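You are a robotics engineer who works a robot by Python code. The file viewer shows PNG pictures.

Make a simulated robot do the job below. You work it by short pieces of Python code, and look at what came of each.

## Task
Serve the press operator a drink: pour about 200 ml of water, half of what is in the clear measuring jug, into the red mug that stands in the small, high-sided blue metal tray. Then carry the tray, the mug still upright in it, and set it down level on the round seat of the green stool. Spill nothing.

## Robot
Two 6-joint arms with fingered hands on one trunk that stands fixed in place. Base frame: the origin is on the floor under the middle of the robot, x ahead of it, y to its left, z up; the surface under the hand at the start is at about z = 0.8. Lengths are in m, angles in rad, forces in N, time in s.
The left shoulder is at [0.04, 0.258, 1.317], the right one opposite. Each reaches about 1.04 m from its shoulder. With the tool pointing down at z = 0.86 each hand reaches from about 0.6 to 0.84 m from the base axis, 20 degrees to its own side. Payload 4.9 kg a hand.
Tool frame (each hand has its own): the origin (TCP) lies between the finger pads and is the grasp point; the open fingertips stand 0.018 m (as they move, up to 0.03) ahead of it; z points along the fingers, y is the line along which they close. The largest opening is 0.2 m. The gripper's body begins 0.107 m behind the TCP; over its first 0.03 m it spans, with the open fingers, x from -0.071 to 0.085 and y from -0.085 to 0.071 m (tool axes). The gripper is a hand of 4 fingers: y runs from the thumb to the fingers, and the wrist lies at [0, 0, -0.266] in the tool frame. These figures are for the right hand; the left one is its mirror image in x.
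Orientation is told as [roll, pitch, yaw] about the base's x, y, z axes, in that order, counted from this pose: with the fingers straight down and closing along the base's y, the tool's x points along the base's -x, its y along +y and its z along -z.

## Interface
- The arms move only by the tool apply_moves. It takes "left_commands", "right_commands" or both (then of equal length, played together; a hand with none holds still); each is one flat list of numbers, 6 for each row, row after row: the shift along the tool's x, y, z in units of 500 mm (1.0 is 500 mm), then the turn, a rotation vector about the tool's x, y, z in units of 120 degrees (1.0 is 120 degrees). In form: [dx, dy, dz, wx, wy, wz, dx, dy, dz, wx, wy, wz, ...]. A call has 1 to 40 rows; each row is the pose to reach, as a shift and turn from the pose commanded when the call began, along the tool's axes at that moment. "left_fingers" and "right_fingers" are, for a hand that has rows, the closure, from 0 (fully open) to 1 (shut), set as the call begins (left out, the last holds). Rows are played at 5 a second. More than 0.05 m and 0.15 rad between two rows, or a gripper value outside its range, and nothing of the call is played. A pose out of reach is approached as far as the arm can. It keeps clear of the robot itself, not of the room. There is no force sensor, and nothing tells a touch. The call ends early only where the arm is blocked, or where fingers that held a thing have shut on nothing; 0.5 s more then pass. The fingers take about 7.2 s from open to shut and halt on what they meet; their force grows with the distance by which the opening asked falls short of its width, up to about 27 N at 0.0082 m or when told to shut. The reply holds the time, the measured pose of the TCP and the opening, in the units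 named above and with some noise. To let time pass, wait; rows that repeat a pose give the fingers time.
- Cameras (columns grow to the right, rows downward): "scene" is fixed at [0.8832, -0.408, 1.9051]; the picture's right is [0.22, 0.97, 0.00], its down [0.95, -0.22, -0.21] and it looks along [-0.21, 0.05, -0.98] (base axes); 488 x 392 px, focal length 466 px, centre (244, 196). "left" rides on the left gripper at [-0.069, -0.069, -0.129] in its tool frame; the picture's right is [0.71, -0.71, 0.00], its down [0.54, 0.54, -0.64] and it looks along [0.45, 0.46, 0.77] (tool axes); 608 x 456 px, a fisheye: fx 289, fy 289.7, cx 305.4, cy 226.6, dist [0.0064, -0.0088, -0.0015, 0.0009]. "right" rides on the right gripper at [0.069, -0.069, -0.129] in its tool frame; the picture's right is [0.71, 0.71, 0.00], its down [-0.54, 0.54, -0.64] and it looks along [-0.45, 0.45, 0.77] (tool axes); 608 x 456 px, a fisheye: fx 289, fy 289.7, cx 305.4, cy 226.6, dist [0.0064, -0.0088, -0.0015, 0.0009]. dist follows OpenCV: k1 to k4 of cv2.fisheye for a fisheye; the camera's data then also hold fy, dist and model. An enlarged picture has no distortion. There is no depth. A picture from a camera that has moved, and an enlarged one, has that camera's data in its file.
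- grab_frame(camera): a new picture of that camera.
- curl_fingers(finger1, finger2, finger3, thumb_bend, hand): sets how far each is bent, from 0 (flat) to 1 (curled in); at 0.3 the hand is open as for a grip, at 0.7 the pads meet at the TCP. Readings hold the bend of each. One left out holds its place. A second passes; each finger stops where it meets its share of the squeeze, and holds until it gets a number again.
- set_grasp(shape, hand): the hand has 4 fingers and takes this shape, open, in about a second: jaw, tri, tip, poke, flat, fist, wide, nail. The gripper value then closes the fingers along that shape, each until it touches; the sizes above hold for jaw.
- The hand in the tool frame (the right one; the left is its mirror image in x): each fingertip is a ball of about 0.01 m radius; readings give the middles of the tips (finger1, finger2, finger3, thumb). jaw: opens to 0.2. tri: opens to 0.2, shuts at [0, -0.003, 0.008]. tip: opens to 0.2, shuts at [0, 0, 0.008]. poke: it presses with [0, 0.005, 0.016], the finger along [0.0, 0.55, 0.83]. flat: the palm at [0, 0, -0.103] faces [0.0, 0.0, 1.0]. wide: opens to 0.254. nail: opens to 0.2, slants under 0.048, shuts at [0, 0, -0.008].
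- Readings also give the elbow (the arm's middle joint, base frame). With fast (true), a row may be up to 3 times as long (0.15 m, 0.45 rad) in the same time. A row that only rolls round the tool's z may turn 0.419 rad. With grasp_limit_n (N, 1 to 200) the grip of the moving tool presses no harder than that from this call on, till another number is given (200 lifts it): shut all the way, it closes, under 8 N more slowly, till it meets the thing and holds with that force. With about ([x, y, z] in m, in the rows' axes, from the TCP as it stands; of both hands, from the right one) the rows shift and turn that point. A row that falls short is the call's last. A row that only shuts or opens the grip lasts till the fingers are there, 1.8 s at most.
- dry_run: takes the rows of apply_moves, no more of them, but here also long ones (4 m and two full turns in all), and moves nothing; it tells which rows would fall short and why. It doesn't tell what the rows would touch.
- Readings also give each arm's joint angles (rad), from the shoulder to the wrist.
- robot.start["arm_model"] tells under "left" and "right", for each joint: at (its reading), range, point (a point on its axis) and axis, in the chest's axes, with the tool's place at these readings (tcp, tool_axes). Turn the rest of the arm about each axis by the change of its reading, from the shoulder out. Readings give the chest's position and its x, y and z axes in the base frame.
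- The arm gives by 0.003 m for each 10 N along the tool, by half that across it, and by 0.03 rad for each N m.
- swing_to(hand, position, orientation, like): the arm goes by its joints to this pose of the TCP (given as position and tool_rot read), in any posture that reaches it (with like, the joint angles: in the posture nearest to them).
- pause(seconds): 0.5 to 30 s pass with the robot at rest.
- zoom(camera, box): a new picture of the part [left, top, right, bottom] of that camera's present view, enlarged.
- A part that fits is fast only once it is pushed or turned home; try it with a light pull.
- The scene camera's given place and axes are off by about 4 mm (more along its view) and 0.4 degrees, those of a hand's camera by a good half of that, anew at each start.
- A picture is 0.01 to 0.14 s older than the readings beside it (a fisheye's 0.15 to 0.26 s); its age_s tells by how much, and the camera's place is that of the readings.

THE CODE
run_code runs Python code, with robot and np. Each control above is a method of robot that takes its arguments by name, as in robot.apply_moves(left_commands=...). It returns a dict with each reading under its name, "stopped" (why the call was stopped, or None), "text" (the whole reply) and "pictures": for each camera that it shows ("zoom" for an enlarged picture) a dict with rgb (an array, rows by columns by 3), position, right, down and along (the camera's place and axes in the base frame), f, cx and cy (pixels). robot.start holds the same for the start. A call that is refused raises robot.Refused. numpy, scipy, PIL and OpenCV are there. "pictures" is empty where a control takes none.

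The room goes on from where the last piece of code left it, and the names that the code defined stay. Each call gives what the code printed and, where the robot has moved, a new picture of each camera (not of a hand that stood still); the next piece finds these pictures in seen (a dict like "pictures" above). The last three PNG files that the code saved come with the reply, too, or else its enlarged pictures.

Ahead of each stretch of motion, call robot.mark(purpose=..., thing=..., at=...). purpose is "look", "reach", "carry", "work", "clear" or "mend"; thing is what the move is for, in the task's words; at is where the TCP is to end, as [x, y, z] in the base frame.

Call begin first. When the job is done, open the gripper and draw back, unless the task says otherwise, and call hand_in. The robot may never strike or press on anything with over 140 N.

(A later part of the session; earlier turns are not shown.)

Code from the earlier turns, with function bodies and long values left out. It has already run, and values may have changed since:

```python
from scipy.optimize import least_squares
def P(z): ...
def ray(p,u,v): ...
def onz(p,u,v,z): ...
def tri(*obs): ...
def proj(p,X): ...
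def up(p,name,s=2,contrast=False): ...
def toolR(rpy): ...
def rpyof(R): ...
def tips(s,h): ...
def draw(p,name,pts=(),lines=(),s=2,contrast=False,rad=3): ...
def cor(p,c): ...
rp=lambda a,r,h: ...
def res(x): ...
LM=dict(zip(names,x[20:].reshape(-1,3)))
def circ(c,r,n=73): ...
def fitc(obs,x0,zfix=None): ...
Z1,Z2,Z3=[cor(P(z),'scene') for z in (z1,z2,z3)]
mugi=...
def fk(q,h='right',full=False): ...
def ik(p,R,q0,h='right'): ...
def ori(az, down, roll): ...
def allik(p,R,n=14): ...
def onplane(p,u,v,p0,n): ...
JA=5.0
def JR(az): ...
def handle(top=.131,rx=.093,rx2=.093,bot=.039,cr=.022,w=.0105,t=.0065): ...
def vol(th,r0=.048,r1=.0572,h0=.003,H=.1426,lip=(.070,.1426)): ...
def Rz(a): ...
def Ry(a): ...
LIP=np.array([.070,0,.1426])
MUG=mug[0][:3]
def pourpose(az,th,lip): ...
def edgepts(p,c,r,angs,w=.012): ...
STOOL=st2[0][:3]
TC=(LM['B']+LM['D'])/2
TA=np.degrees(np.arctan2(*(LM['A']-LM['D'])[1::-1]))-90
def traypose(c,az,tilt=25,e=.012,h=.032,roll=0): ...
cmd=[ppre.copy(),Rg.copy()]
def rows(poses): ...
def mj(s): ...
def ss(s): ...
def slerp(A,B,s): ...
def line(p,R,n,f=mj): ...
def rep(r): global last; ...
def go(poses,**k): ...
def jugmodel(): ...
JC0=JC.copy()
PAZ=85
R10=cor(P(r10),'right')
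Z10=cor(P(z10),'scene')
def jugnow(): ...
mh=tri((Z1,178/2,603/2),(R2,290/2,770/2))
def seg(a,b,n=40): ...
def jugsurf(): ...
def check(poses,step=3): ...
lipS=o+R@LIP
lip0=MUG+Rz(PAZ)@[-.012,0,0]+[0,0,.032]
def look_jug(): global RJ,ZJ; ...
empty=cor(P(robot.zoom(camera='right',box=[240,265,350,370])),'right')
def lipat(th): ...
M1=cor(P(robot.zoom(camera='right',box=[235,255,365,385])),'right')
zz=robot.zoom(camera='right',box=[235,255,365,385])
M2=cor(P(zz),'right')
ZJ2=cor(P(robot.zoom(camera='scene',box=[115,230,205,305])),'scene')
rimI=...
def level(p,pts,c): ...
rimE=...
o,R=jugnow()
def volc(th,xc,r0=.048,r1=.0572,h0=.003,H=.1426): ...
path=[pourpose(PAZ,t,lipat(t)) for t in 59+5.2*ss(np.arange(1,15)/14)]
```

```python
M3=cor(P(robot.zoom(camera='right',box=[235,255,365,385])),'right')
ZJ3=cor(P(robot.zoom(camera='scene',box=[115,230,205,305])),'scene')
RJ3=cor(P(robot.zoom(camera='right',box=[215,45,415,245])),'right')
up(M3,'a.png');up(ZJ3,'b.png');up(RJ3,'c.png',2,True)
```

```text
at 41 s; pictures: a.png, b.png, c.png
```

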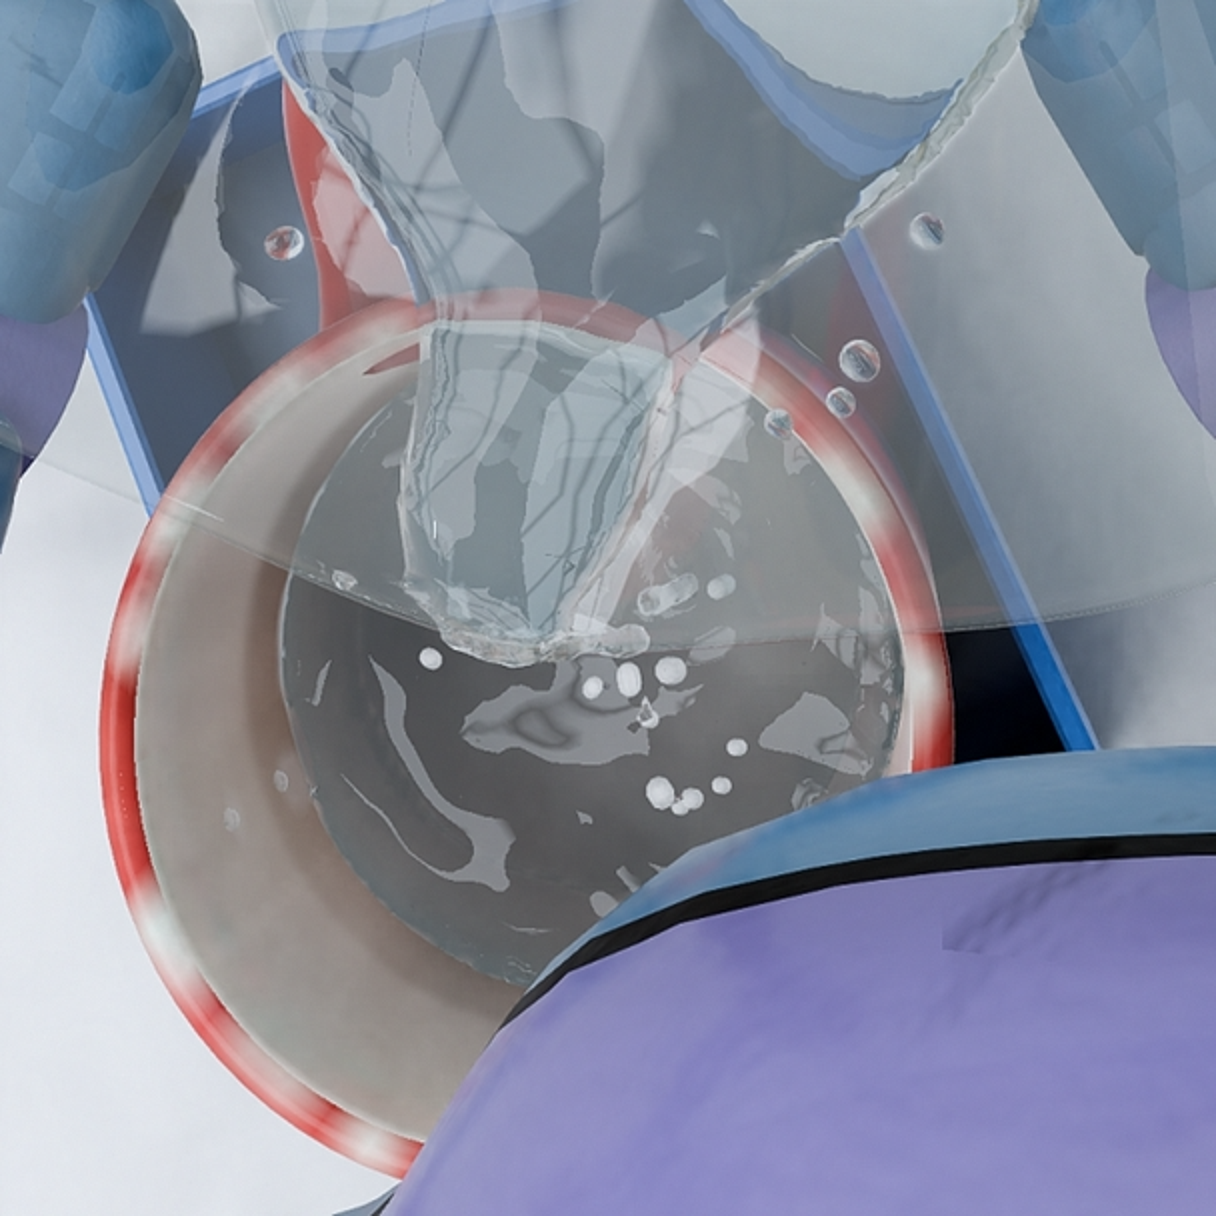

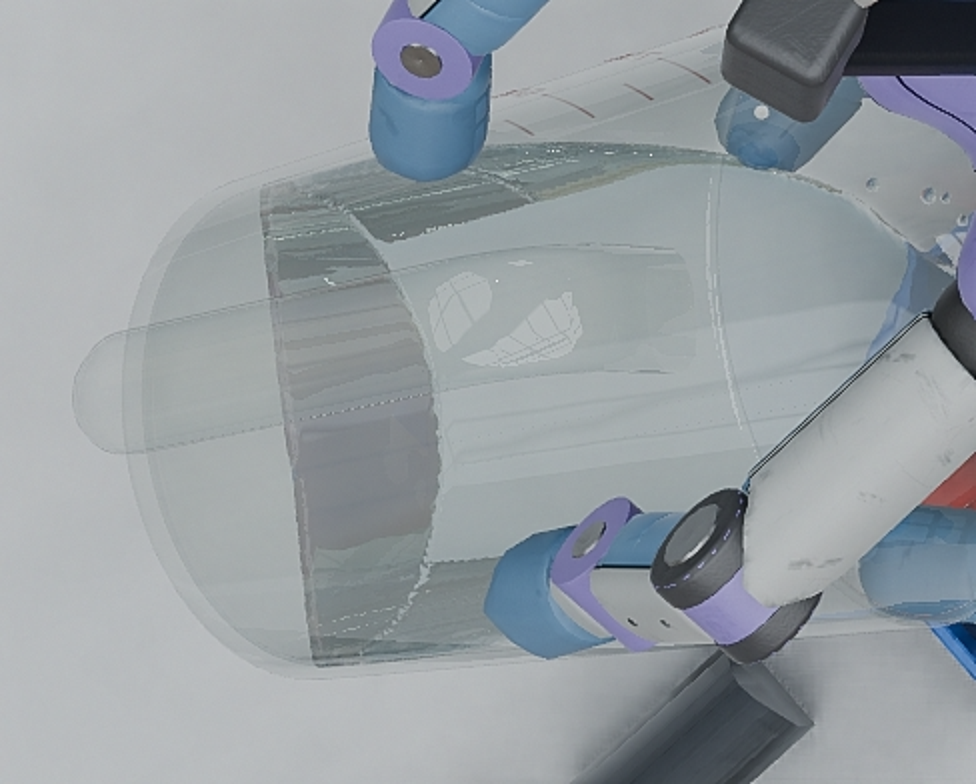

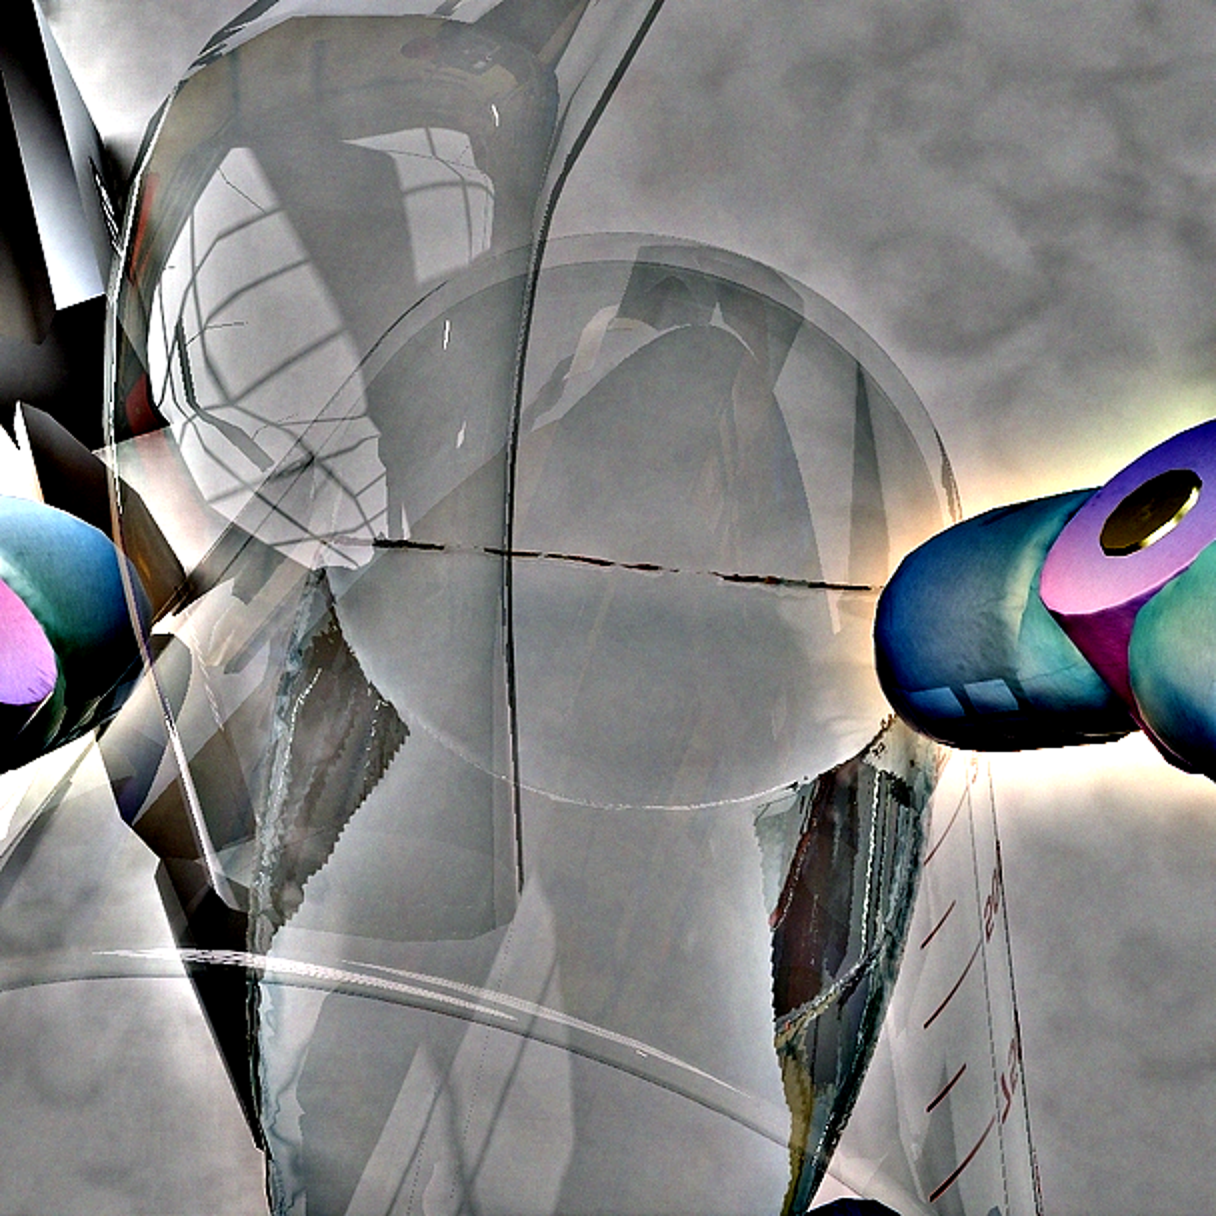

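```python
rim3=fitc([(M3,2,[(136,740),(190,505),(300,380),(500,321),(790,418),(890,580),(914,740),(195,945),(330,1092)])],[.8,-.44,.9,.036],zfix=.9004);print(rim3)
print('level',level(M3,[(280,650),(310,505),(320,820),(400,920),(510,985),(903,700),(885,765)],rim3[0]))
o,R=jugnow()
for p,L in((ZJ3,[(260,187),(313,665)]),(RJ3,[(330,540),(875,589),(630,260),(650,808),(630,233)])):
    for u,v in L: print(R.T@(onplane(p,u/2,v/2,o+R[:,2]*.003,R[:,2])-o))
for xc in(.002,0,-.002,-.004,-.006): print(xc,[round(volc(t,xc)) for t in(63.2,64.2)],[round(volc(t,xc,r0=.0465)) for t in(63.2,64.2)])
M4=cor(P(robot.zoom(camera='right',box=[235,255,365,385])),'right');up(M4,'a.png')
RJ4=cor(P(robot.zoom(camera='right',box=[215,45,415,245])),'right');up(RJ4,'b.png',2,True)
```

```text
(array([ 0.8039, -0.4439,  0.9004,  0.0356]), np.float64(0.001))
level (array([0.8582, 0.0341]), np.float64(0.0005640261554551718))
[-0.0051  0.0473  0.003 ]
[-0.0021 -0.0472  0.003 ]
[-0.001  -0.0488  0.003 ]
[-0.0008  0.0354  0.003 ]
[-0.0438 -0.0021  0.003 ]
[0.045  0.0031 0.003 ]
[-0.047  -0.0022  0.003 ]
0.002 [156, 164] [145, 153]
0 [172, 181] [161, 170]
-0.002 [190, 200] [178, 188]
-0.004 [208, 220] [196, 207]
-0.006 [228, 240] [215, 227]
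at 45 s; pictures: a.png, b.png
```

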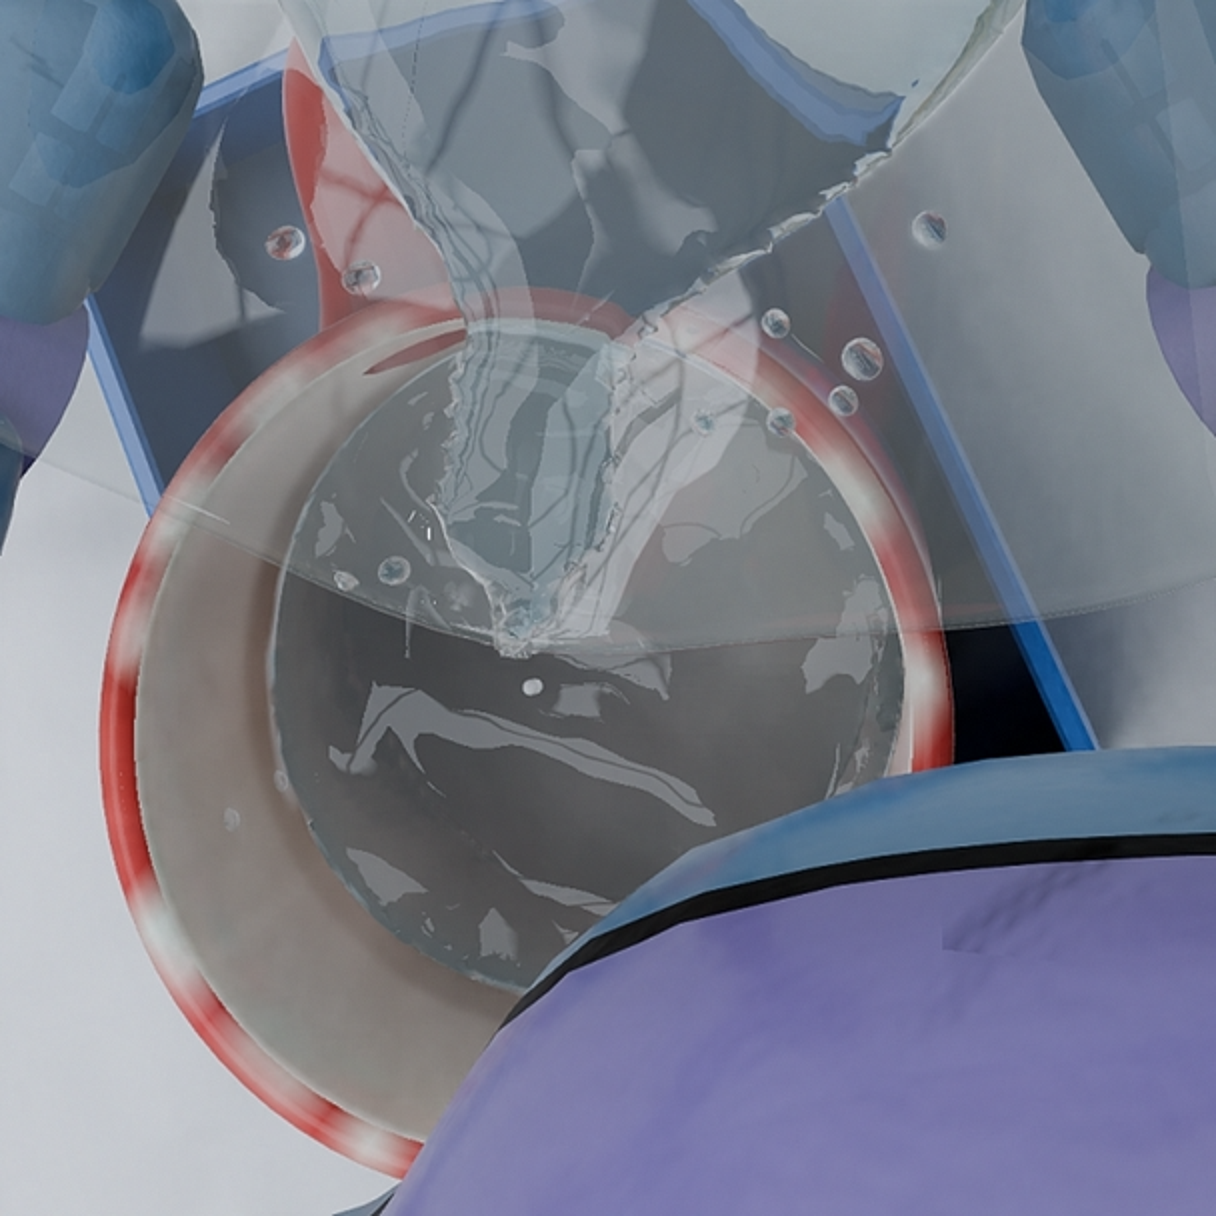

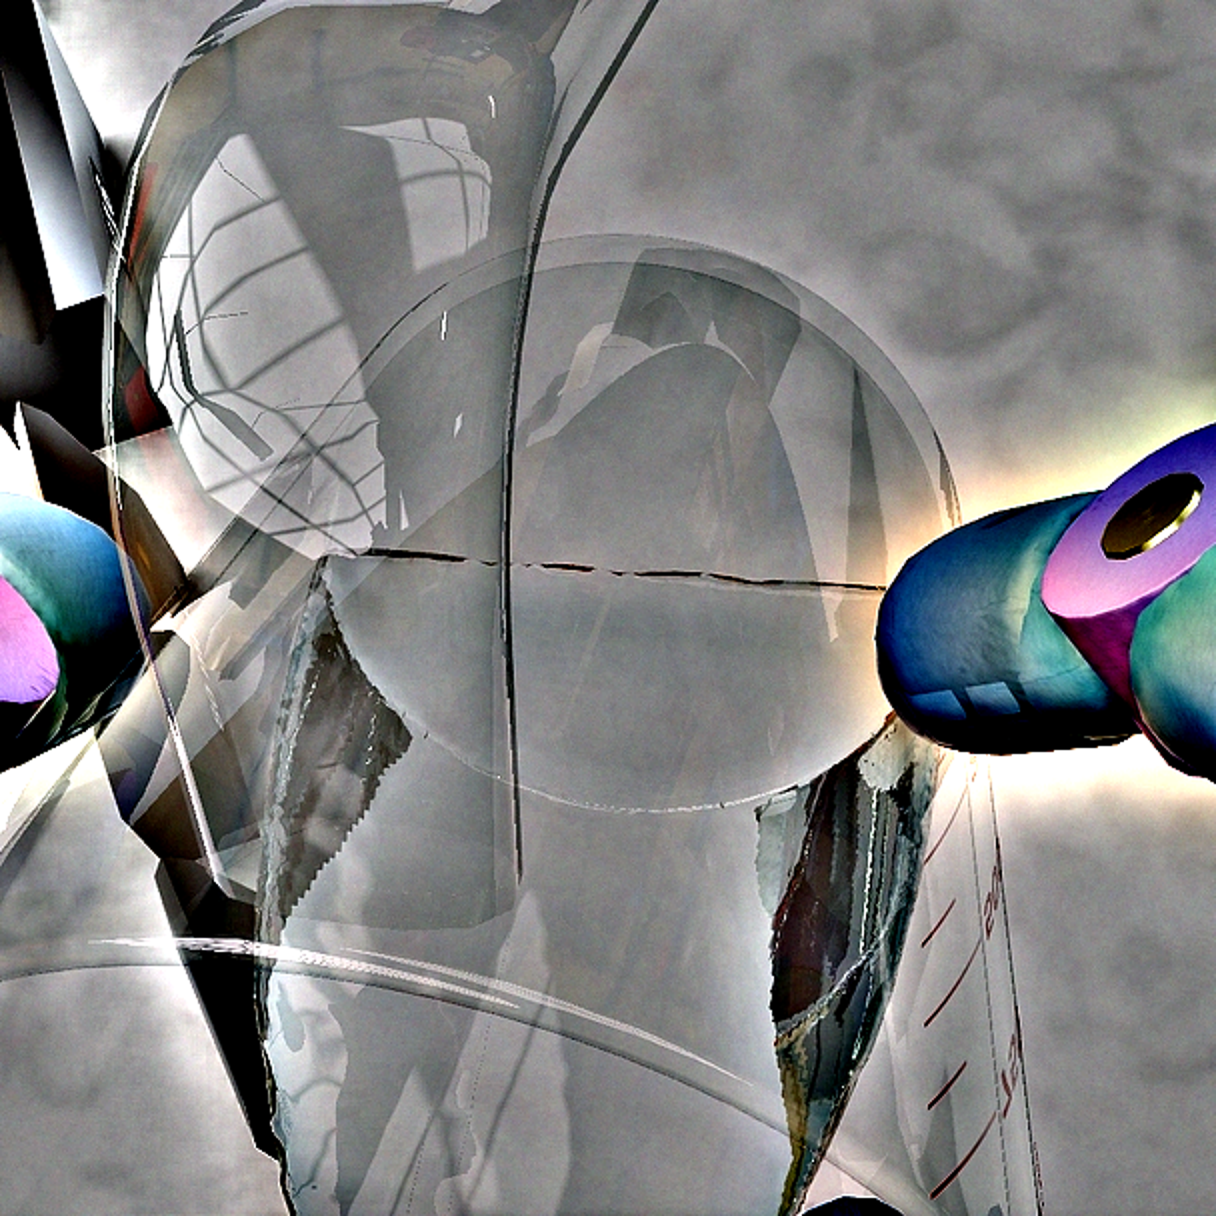

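```python
path=[pourpose(PAZ,t,lipat(t)) for t in 64.2-20.2*ss(np.arange(1,12)/11)]
robot.mark(purpose='work',thing='tip the jug back to end the pour',at=path[-1][0].tolist())
r=go(path)
lipE=JC0+JR(JA)@LIP+[0,0,.012];N=32;path=[]
for i in range(N-1,-1,-1):
    u=i/N;s=mj((u-.08)/.92);lip=lipE+(lip0-lipE)*s;lip[2]=lipS[2]+(lip0[2]-lipS[2])*s**2.2-(lipS[2]-lipE[2])*(1-ss(u/.35))
    path.append(pourpose(JA+(PAZ-JA)*mj((u-.08)/.92/.9),44*s**1.5,lip))
path=path[1:];check(path,4)
robot.mark(purpose='carry',thing='clear measuring jug',at=(path[-1][0]-[0,0,.012]).tolist())
r=go(path)
RJ5=cor(P(robot.zoom(camera='right',box=[215,45,415,245])),'right');ZJ5=cor(P(robot.zoom(camera='scene',box=[65,215,155,290])),'scene')
o,R=jugnow()
for p,n in((RJ5,'a'),(ZJ5,'b')): draw(p,n+'.png',lines=[o+h@R.T for h in jugmodel()[:2]],contrast=True)
ZM=cor(P(robot.zoom(camera='scene',box=[177,232,262,302])),'scene');up(ZM,'c.png')
```

```text
t 47.6 stopped None pos [0.7898, -0.5346, 0.9476] err [-0.0004  0.0009  0.0001] roterr [-0.0009 -0.0026  0.0047]
 w 0.1101 [0.49, 0.5, 0.47, 0.47] [[0.0634, -0.0009, 0.0075], [-0.0002, 0.0599, 0.0076], [-0.0686, -0.0011, 0.0081], [0.0003, -0.0668, 0.0083]] q [0.937, 0.204, 0.0, 0.81, 0.155, -1.799, -1.962]
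["right joints allow a turn about the tool's z of: [4.887, -1.047]"]
0 [ 0.7902 -0.5362  0.9477] [ 0.9433  0.2058  0.      0.8007  0.1581 -1.7978 -1.9614] 0.0 clear 0.0121 table 0.0393
4 [ 0.7885 -0.55    0.9496] [ 0.9672  0.2457  0.      0.7754  0.2472 -1.8041 -1.9636] 0.0 clear 0.022 table 0.0394
8 [ 0.7759 -0.5834  0.953 ] [ 1.0433  0.3365  0.      0.6664  0.4378 -1.8307 -1.8606] 0.0 clear 0.05 table 0.04
12 [ 0.7536 -0.6226  0.954 ] [ 1.0849  0.4492  0.      0.587   0.6563 -1.8461 -1.6118] 0.0 clear 0.0781 table 0.0421
16 [ 0.7364 -0.6533  0.9514] [ 1.0042  0.5428  0.      0.6783  0.8334 -1.8394 -1.249 ] 0.0 clear 0.0987 table 0.0444
20 [ 0.7304 -0.6734  0.947 ] [ 0.9375  0.5793  0.      0.7496  0.8523 -1.7894 -0.9337] 0.0 clear 0.1117 table 0.0441
24 [ 0.7296 -0.6827  0.932 ] [ 0.9305  0.5734  0.      0.7213  0.7906 -1.7276 -0.7936] 0.0 clear 0.1182 table 0.0303
28 [ 0.7295 -0.684   0.9164] [ 0.9293  0.5657  0.      0.6865  0.7596 -1.6805 -0.792 ] 0.0 clear 0.1184 table 0.0148
30 [ 0.7295 -0.684   0.9137] [ 0.9287  0.5645  0.      0.6809  0.7557 -1.6723 -0.796 ] 0.0 clear 0.1183 table 0.012
t 54.1 stopped None pos [0.73, -0.6833, 0.9143] err [0.0005 0.0007 0.0006] roterr [0.0018 0.0007 0.0054]
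 w 0.1106 [0.49, 0.5, 0.47, 0.47] [[0.0634, -0.0009, 0.0075], [-0.0002, 0.0599, 0.0076], [-0.0686, -0.0011, 0.0081], [0.0003, -0.0668, 0.0083]] q [0.93, 0.564, 0.0, 0.679, 0.756, -1.672, -0.801]
["right joints allow a turn about the tool's z of: [3.665, -2.094]"]
at 54 s; pictures: scene, right, a.png, b.png, c.png
```

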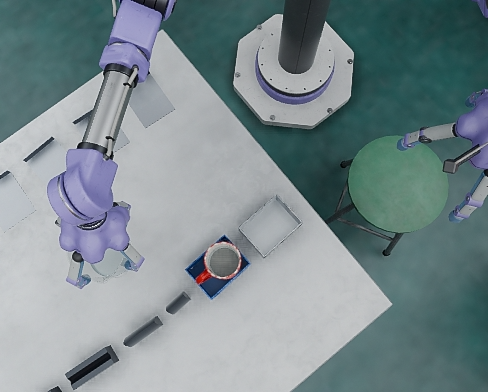

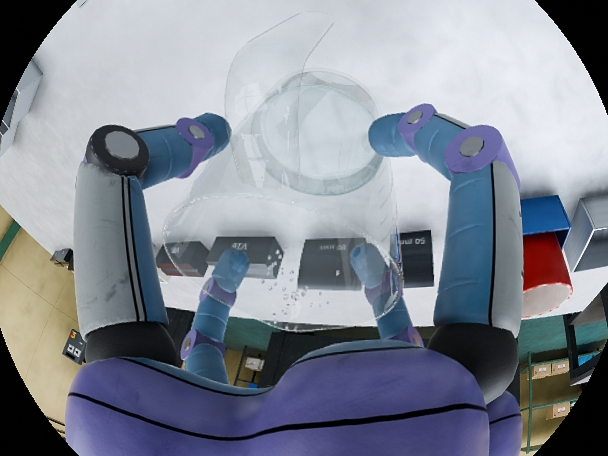

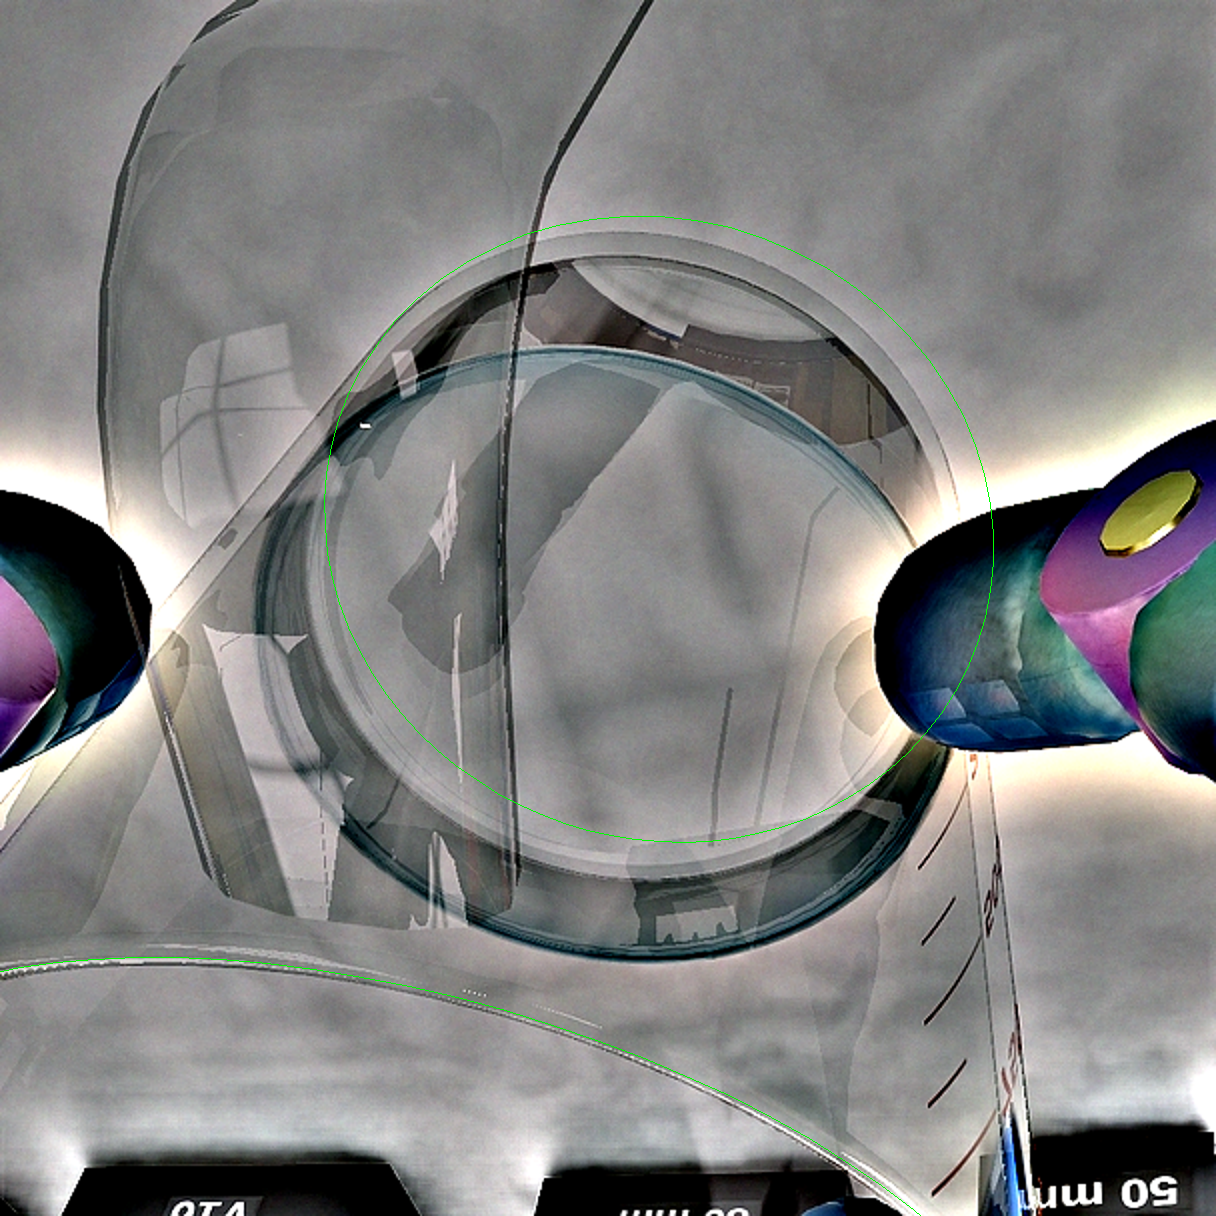

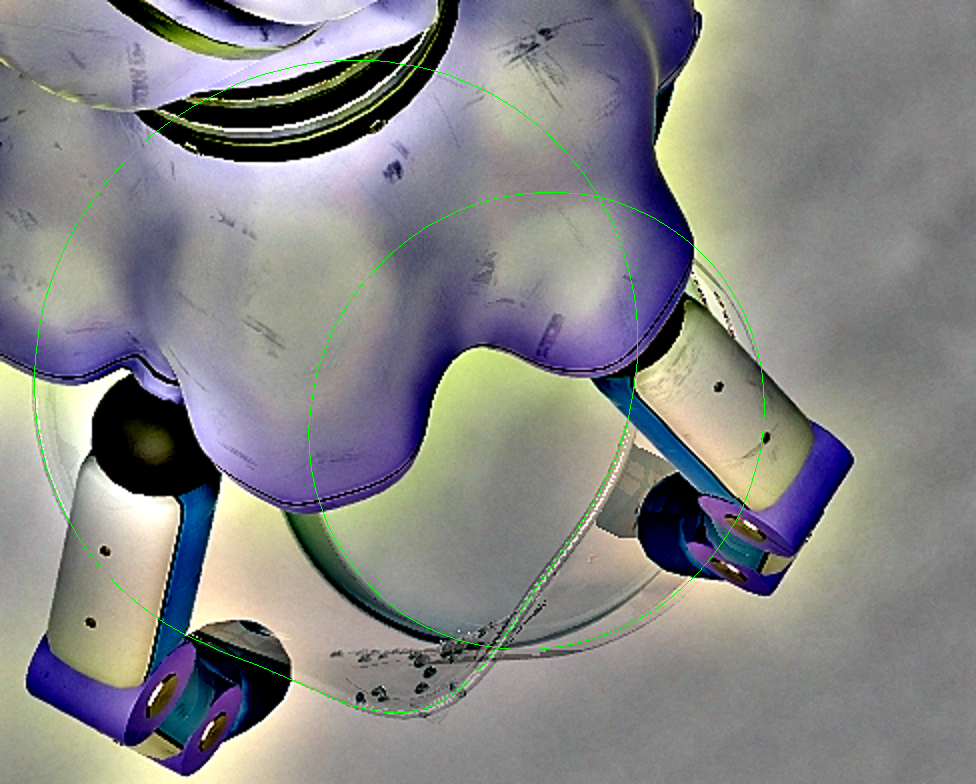

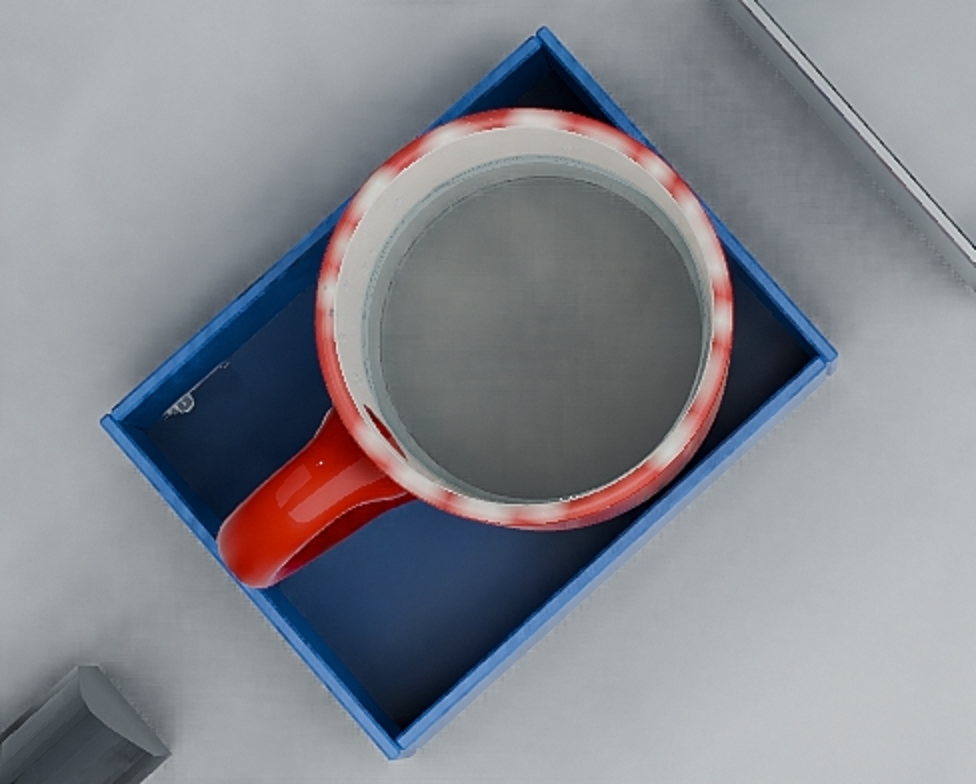

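```python
mr=fitc([(ZM,2,[(336,315),(525,127),(713,315),(525,506),(390,183),(660,183)])],[.8,-.44,.9,.036],zfix=.9004);print(mr)
print(level(ZM,[(362,330),(535,155),(711,330),(412,207),(660,206),(540,503)],mr[0]))
o,R=jugnow()
w2=fitc([(RJ5,2,[(255,610),(330,440),(560,345),(780,408),(900,530),(950,750),(850,902),(645,962),(420,900)]),(ZJ5,2,[(286,515),(335,585),(400,630),(500,649),(600,622),(660,575)])],[.73,-.69,.84,.05]);print(w2,'above jug base',w2[0][2]-o[2])
w1=fitc([(R10,2,[(476,670),(520,572),(650,526),(780,572),(882,720),(820,822),(710,854),(560,805)]),(Z10,2,[(283,500),(335,570),(430,615),(520,608),(580,575)])],[.73,-.69,.9,.05]);print(w1,'above jug base',w1[0][2]-.848)
ZT=robot.zoom(camera='scene',box=[110,205,270,325])
```

```text
(array([ 0.8022, -0.4438,  0.9004,  0.0359]), np.float64(0.0002))
(array([0.861 , 0.0344]), np.float64(0.0005082807462825356))
(array([ 0.7306, -0.6898,  0.8489,  0.0492]), np.float64(0.0016)) above jug base 0.0329247732525314
(array([ 0.7257, -0.6922,  0.9014,  0.0505]), np.float64(0.0018)) above jug base 0.05344638943859259
at 54 s; pictures: 059_zoom.png
```

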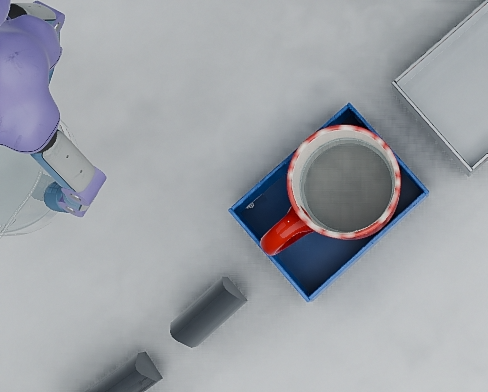

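```python
R11=cor(P(robot.zoom(camera='right',box=[135,5,455,325])),'right');up(R11,'a.png',2,True)
R12=cor(P(robot.zoom(camera='right',box=[325,145,425,295])),'right');up(R12,'b.png',2,True)
up(R10,'c.png',2,True)
```

```text
at 54 s; pictures: a.png, b.png, c.png
```

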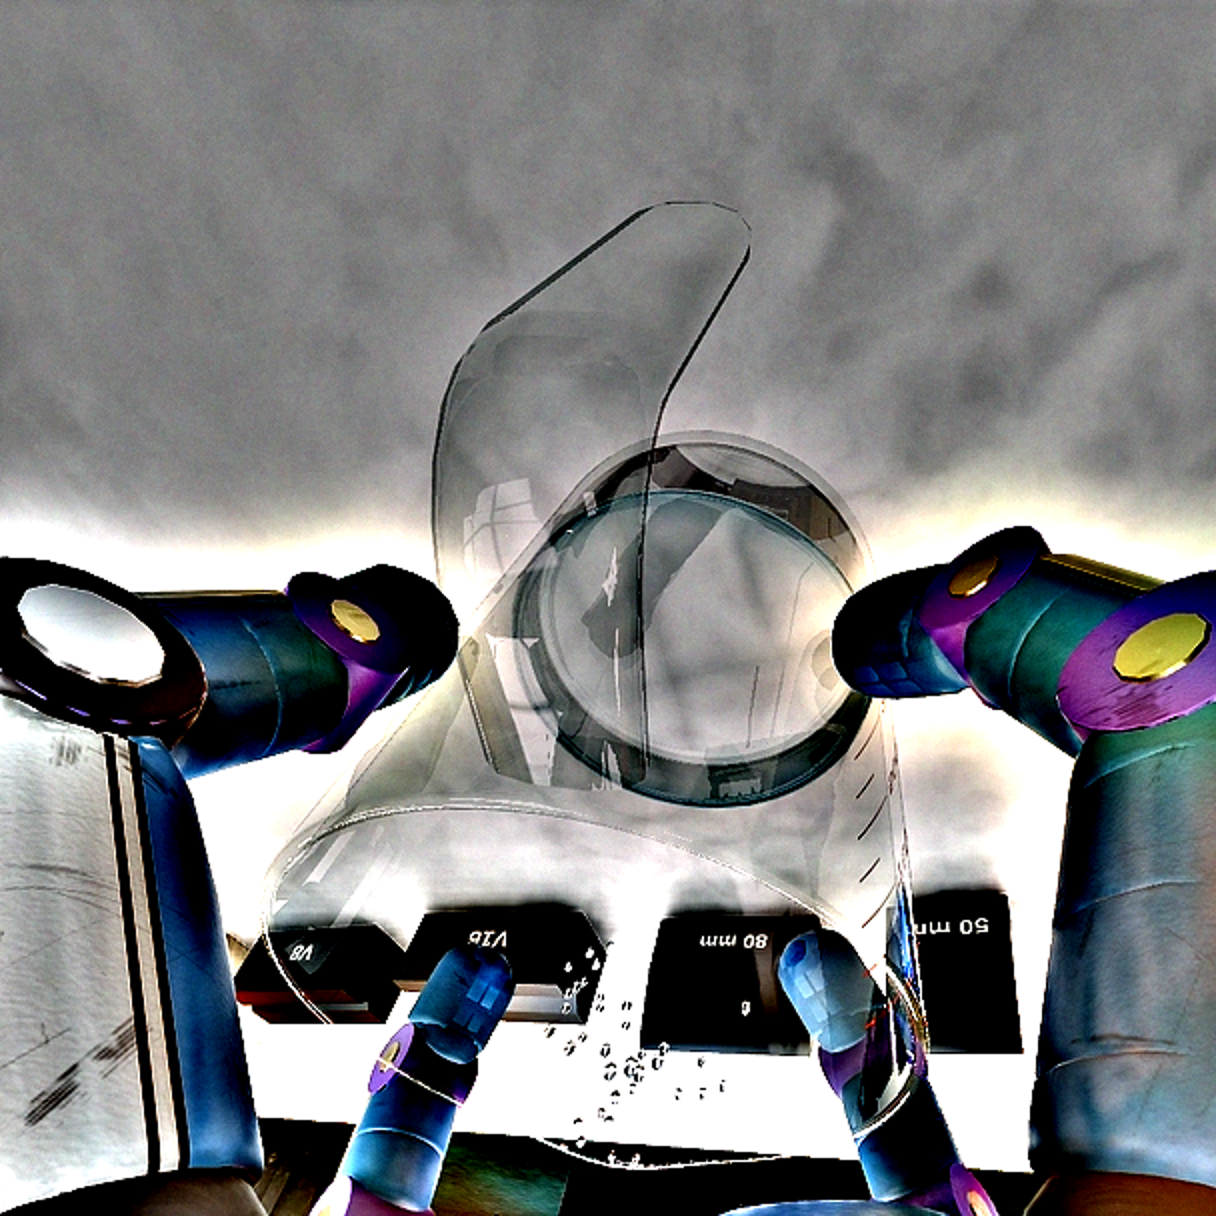

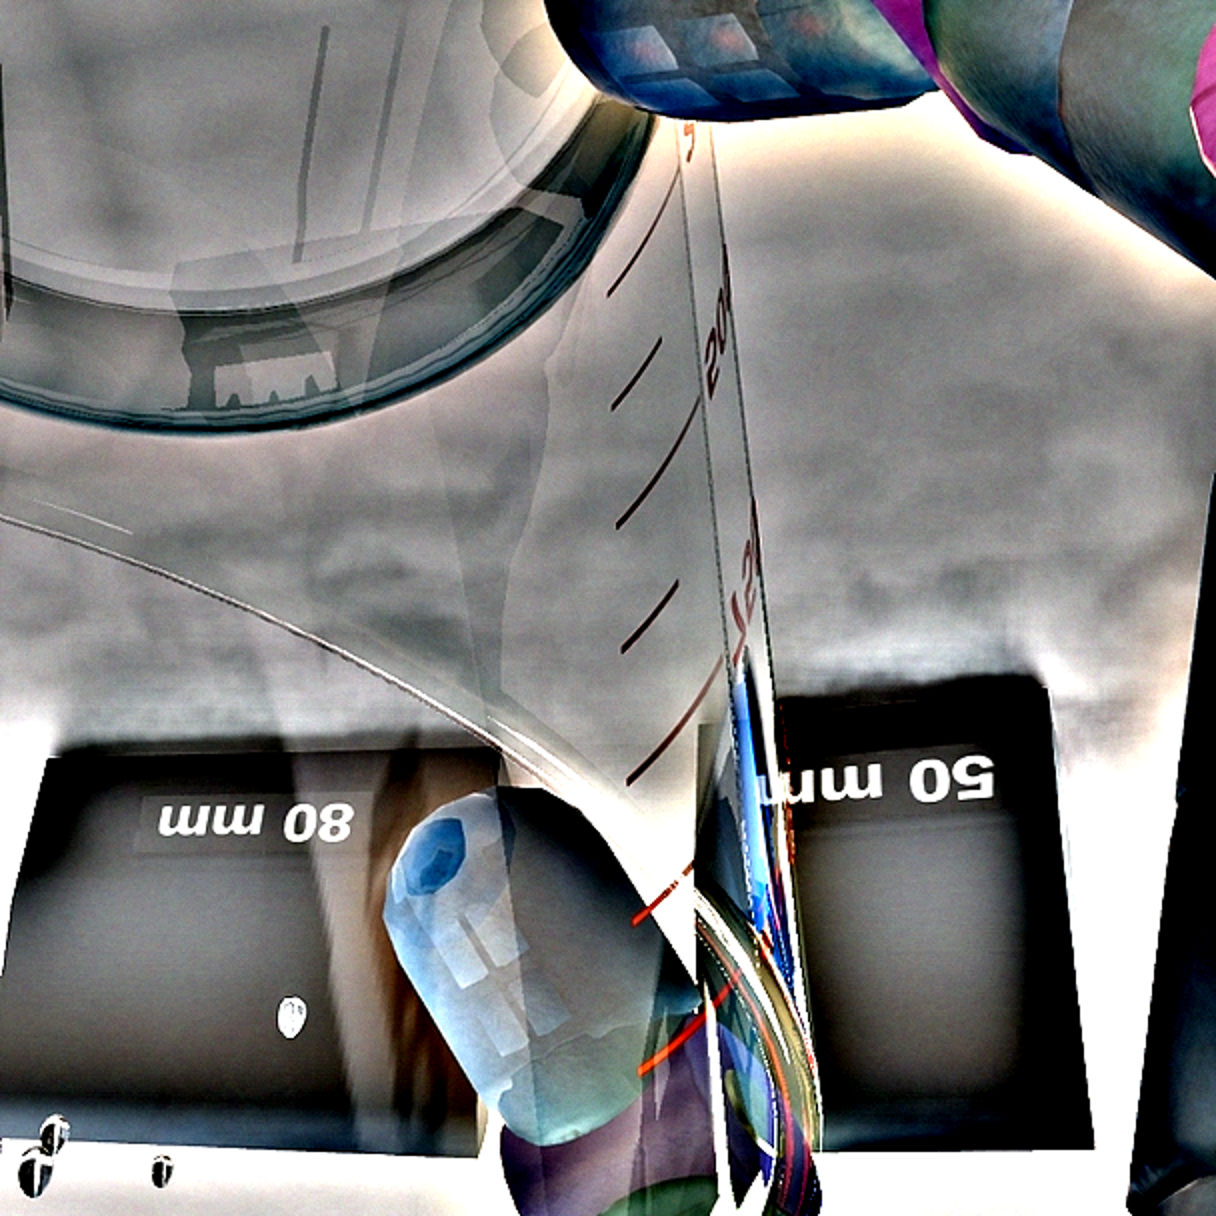

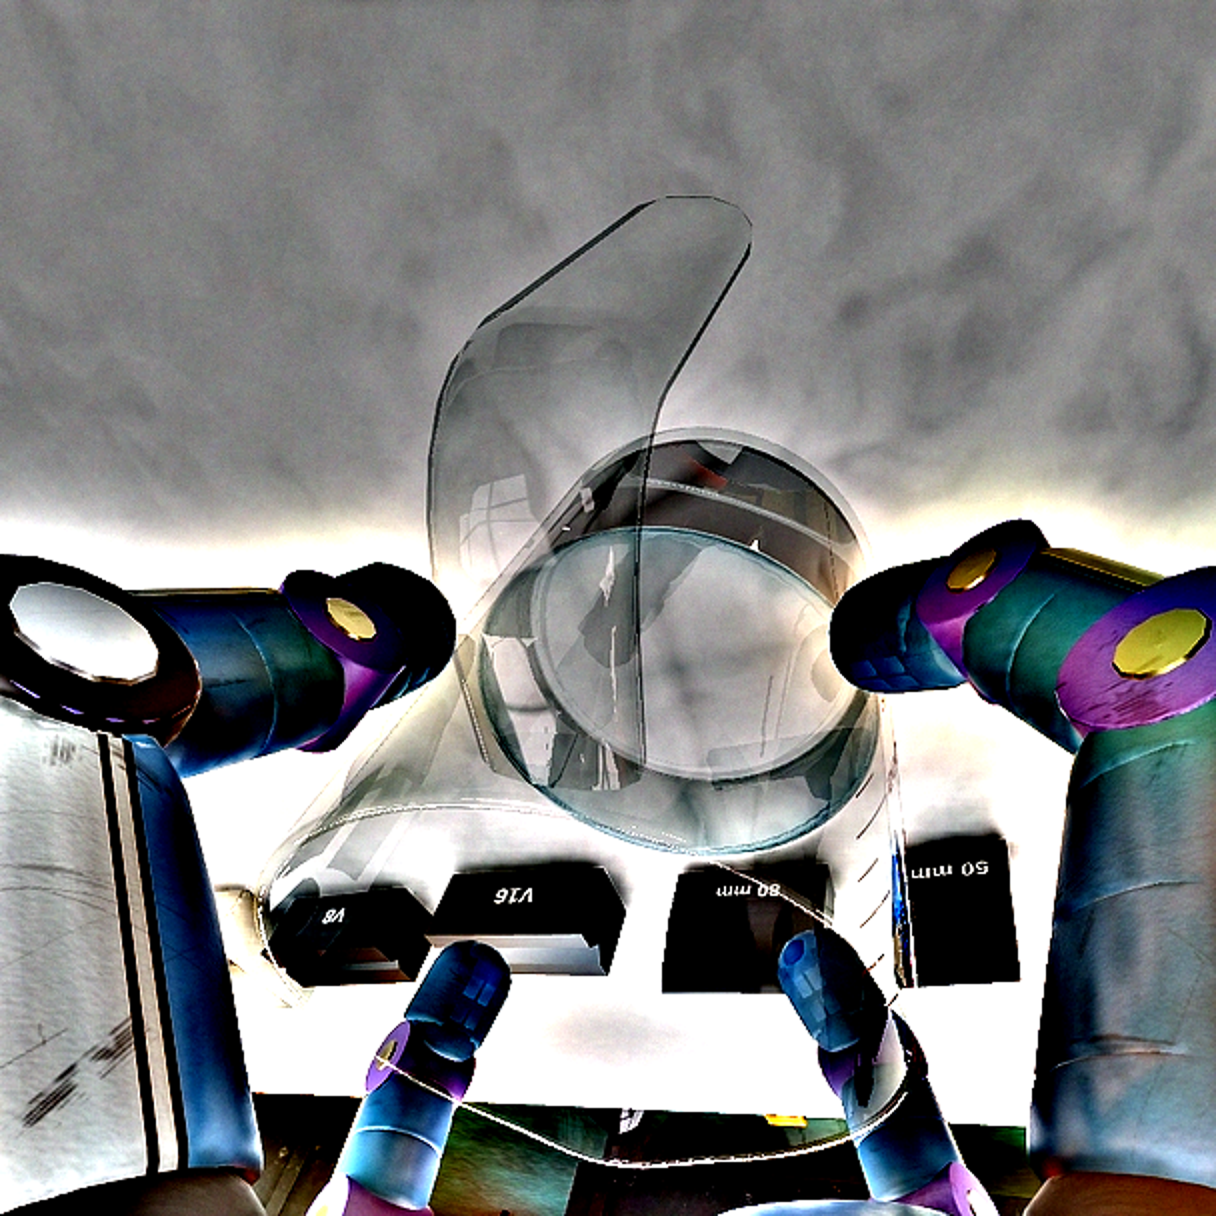

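```python
Rt=toolR(last['right_tool_rot']);pt=np.array(last['right_position']);RCn=cor(last['pictures']['right'],'right') if 'right' in last['pictures'] else cor(robot.grab_frame(camera='right')['pictures']['right'],'right')
for n,uv in (('.110',(492,142)),('.110',(467,86.5)),('.085',(492,142)),('.085',(444,101)),('.063',(471,146)),('.063',(414,118))):
    print('f1',n,Rt.T@(onplane(RCn,*uv,pt-.011*Rt[:,1],Rt[:,1])-pt))
for n,uv in (('.110',(114,144)),('.110',(137,88)),('.0856',(104,139)),('.0856',(172,114)),('.067',(118,143)),('.067',(196,132))):
    print('th',n,Rt.T@(onplane(RCn,*uv,pt+.011*Rt[:,0],Rt[:,0])-pt))
for n in ('A','B','D','g1','g4'): print(n,Rz(TA).T@(LM[n]-TC))
print('mug',Rz(TA).T@(MUG-TC),'handle',Rz(TA).T@(mh[0]-TC))
pdn=cmd[0]-[0,0,.0135]
robot.mark(purpose='carry',thing='clear measuring jug',at=pdn.tolist())
r=go(line(pdn,cmd[1],5))
```

```text
f1 .110 [ 0.0922 -0.011  -0.0547]
f1 .110 [ 0.1057 -0.011  -0.016 ]
f1 .085 [ 0.0922 -0.011  -0.0547]
f1 .085 [ 0.0935 -0.011  -0.0136]
f1 .063 [ 0.0862 -0.011  -0.0498]
f1 .063 [ 0.0782 -0.011  -0.0088]
th .110 [ 0.011  -0.0936 -0.0575]
th .110 [ 0.011  -0.1074 -0.0214]
th .0856 [ 0.011  -0.0972 -0.0585]
th .0856 [ 0.011  -0.0881 -0.0208]
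th .067 [ 0.011 -0.093 -0.056]
th .067 [ 0.011  -0.0752 -0.0205]
A [-0.0446  0.0591  0.0431]
B [0.0446 0.0594 0.043 ]
D [-0.0446 -0.0594  0.0431]
g1 [-0.0348  0.0922  0.0433]
g4 [0.054  0.0915 0.0431]
mug [0.0012 0.0171 0.0964] handle [-0.0027 -0.0561  0.0612]
t 55.2 stopped None pos [0.7294, -0.6833, 0.9004] err [-0.0001  0.0007  0.0002] roterr [0.0018 0.0007 0.0054]
 w 0.1106 [0.49, 0.5, 0.47, 0.47] [[0.0634, -0.0009, 0.0075], [-0.0002, 0.0599, 0.0076], [-0.0686, -0.0011, 0.0081], [0.0003, -0.0668, 0.0083]] q [0.927, 0.56, 0.0, 0.654, 0.742, -1.639, -0.819]
["right joints allow a turn about the tool's z of: [3.665, -2.094]"]
at 55 s; pictures: scene, right
```

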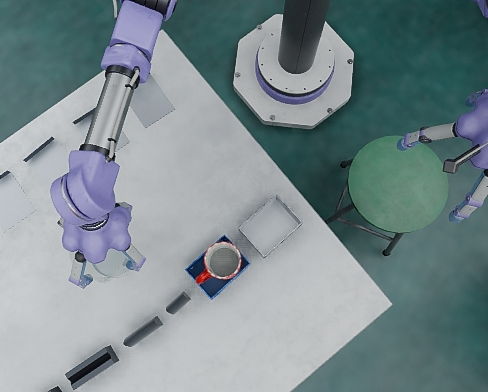

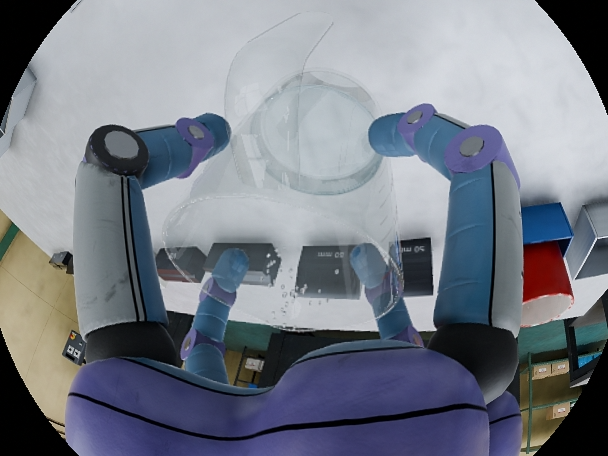

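```python
def brief(r): return [l for l in r['text'].split('\n') if 'fingertips' not in l]
SA=np.degrees(np.arctan2(STOOL[1]+.258,STOOL[0]-.04));print(SA)
for tilt,e in ((30,.021),(33,.023)):
  for off in (.065,.07,.075,.08,.085):
    c=STOOL-Rz(SA)@[off,0,0]
    W=[(cmd[0]+[0,0,.1],cmd[1]),traypose(TC+[-.03,-.02,.15],TA,tilt,e,.0335),traypose(TC,TA,tilt,e,.0335),traypose(TC+[0,0,.08],TA,tilt,e,.0335),traypose([.68,-.05,.88],SA,tilt,e,.0335),traypose(c+[0,0,.1],SA,tilt,e,.0335),traypose(c,SA,tilt,e,.0335)]
    print(tilt,off,ik(*W[-1],[.5,-.35,0,.4,-.1,-.5,-1.6]),brief(robot.dry_run(right_commands=rows(W))))
```

```text
32.91035645138134
30 0.065 (array([ 0.528 , -0.3619,  0.    ,  0.1699, -0.2662, -0.2952, -1.6502]), np.float64(0.005555135285377707)) ["right hand would fall short: row 5, 6, 7 (row 5: the arm would meet the robot's body; short by 0.065 m and 0.0 rad; no clear posture reaches the last pose from here)"]
30 0.07 (array([ 0.5239, -0.36  ,  0.    ,  0.1699, -0.2662, -0.2922, -1.6529]), np.float64(0.0023567889343641614)) ["right hand would fall short: row 5, 6, 7 (row 5: the arm would meet the robot's body; short by 0.065 m and 0.0 rad; no clear posture reaches the last pose from here)"]
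30 0.075 (array([ 0.4684, -0.36  ,  0.    ,  0.2629, -0.2142, -0.3372, -1.7034]), np.float64(3.029838744209919e-08)) ["right hand would fall short: row 5, 6, 7 (row 5: the arm would meet the robot's body; short by 0.065 m and 0.0 rad; no clear posture reaches the last pose from here)"]
30 0.08 (array([ 0.4023, -0.3613,  0.    ,  0.3744, -0.1631, -0.3906, -1.7528]), np.float64(1.8122168767040846e-11)) ["right hand would fall short: row 5, 6, 7 (row 5: the arm would meet the robot's body; short by 0.065 m and 0.0 rad; no clear posture reaches the last pose from here)"]
30 0.085 (array([ 0.3596, -0.3619,  0.    ,  0.4435, -0.1349, -0.4218, -1.7813]), np.float64(2.2625921585915114e-10)) ["right hand would fall short: row 5, 6, 7 (row 5: the arm would meet the robot's body; short by 0.065 m and 0.0 rad; no clear posture reaches the last pose from here)"]
33 0.065 (array([ 0.5097, -0.3532,  0.    ,  0.1699, -0.2322, -0.2158, -1.7287]), np.float64(0.0022231759564700616)) ["right hand would fall short: row 5, 6, 7 (row 5: the arm would meet the robot's body; short by 0.064 m and 0.0 rad; no clear posture reaches the last pose from here)"]
33 0.07 (array([ 0.4514, -0.3532,  0.    ,  0.2679, -0.1675, -0.2637, -1.7905]), np.float64(2.7919506230125832e-11)) ["right hand would fall short: row 5, 6, 7 (row 5: the arm would meet the robot's body; short by 0.064 m and 0.0 rad; no clear posture reaches the last pose from here)"]
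33 0.075 (array([ 0.3877, -0.3543,  0.    ,  0.3752, -0.1135, -0.3161, -1.841 ]), np.float64(4.440002531746081e-09)) ["right hand would fall short: row 5, 6, 7 (row 5: the arm would meet the robot's body; short by 0.064 m and 0.0 rad; no clear posture reaches the last pose from here)"]
33 0.08 (array([ 0.3458, -0.3547,  0.    ,  0.443 , -0.0836, -0.3474, -1.87  ]), np.float64(2.3240665125989558e-09)) ["right hand would fall short: row 5, 6, 7 (row 5: the arm would meet the robot's body; short by 0.064 m and 0.0 rad; no clear posture reaches the last pose from here)"]
33 0.085 (array([ 0.3116, -0.3549,  0.    ,  0.4967, -0.0611, -0.3712, -1.8924]), np.float64(9.068919020619294e-09)) ["right hand would fall short: row 5, 6, 7 (row 5: the arm would meet the robot's body; short by 0.064 m and 0.0 rad; no clear posture reaches the last pose from here)"]
at 55 s; pictures: scene
```

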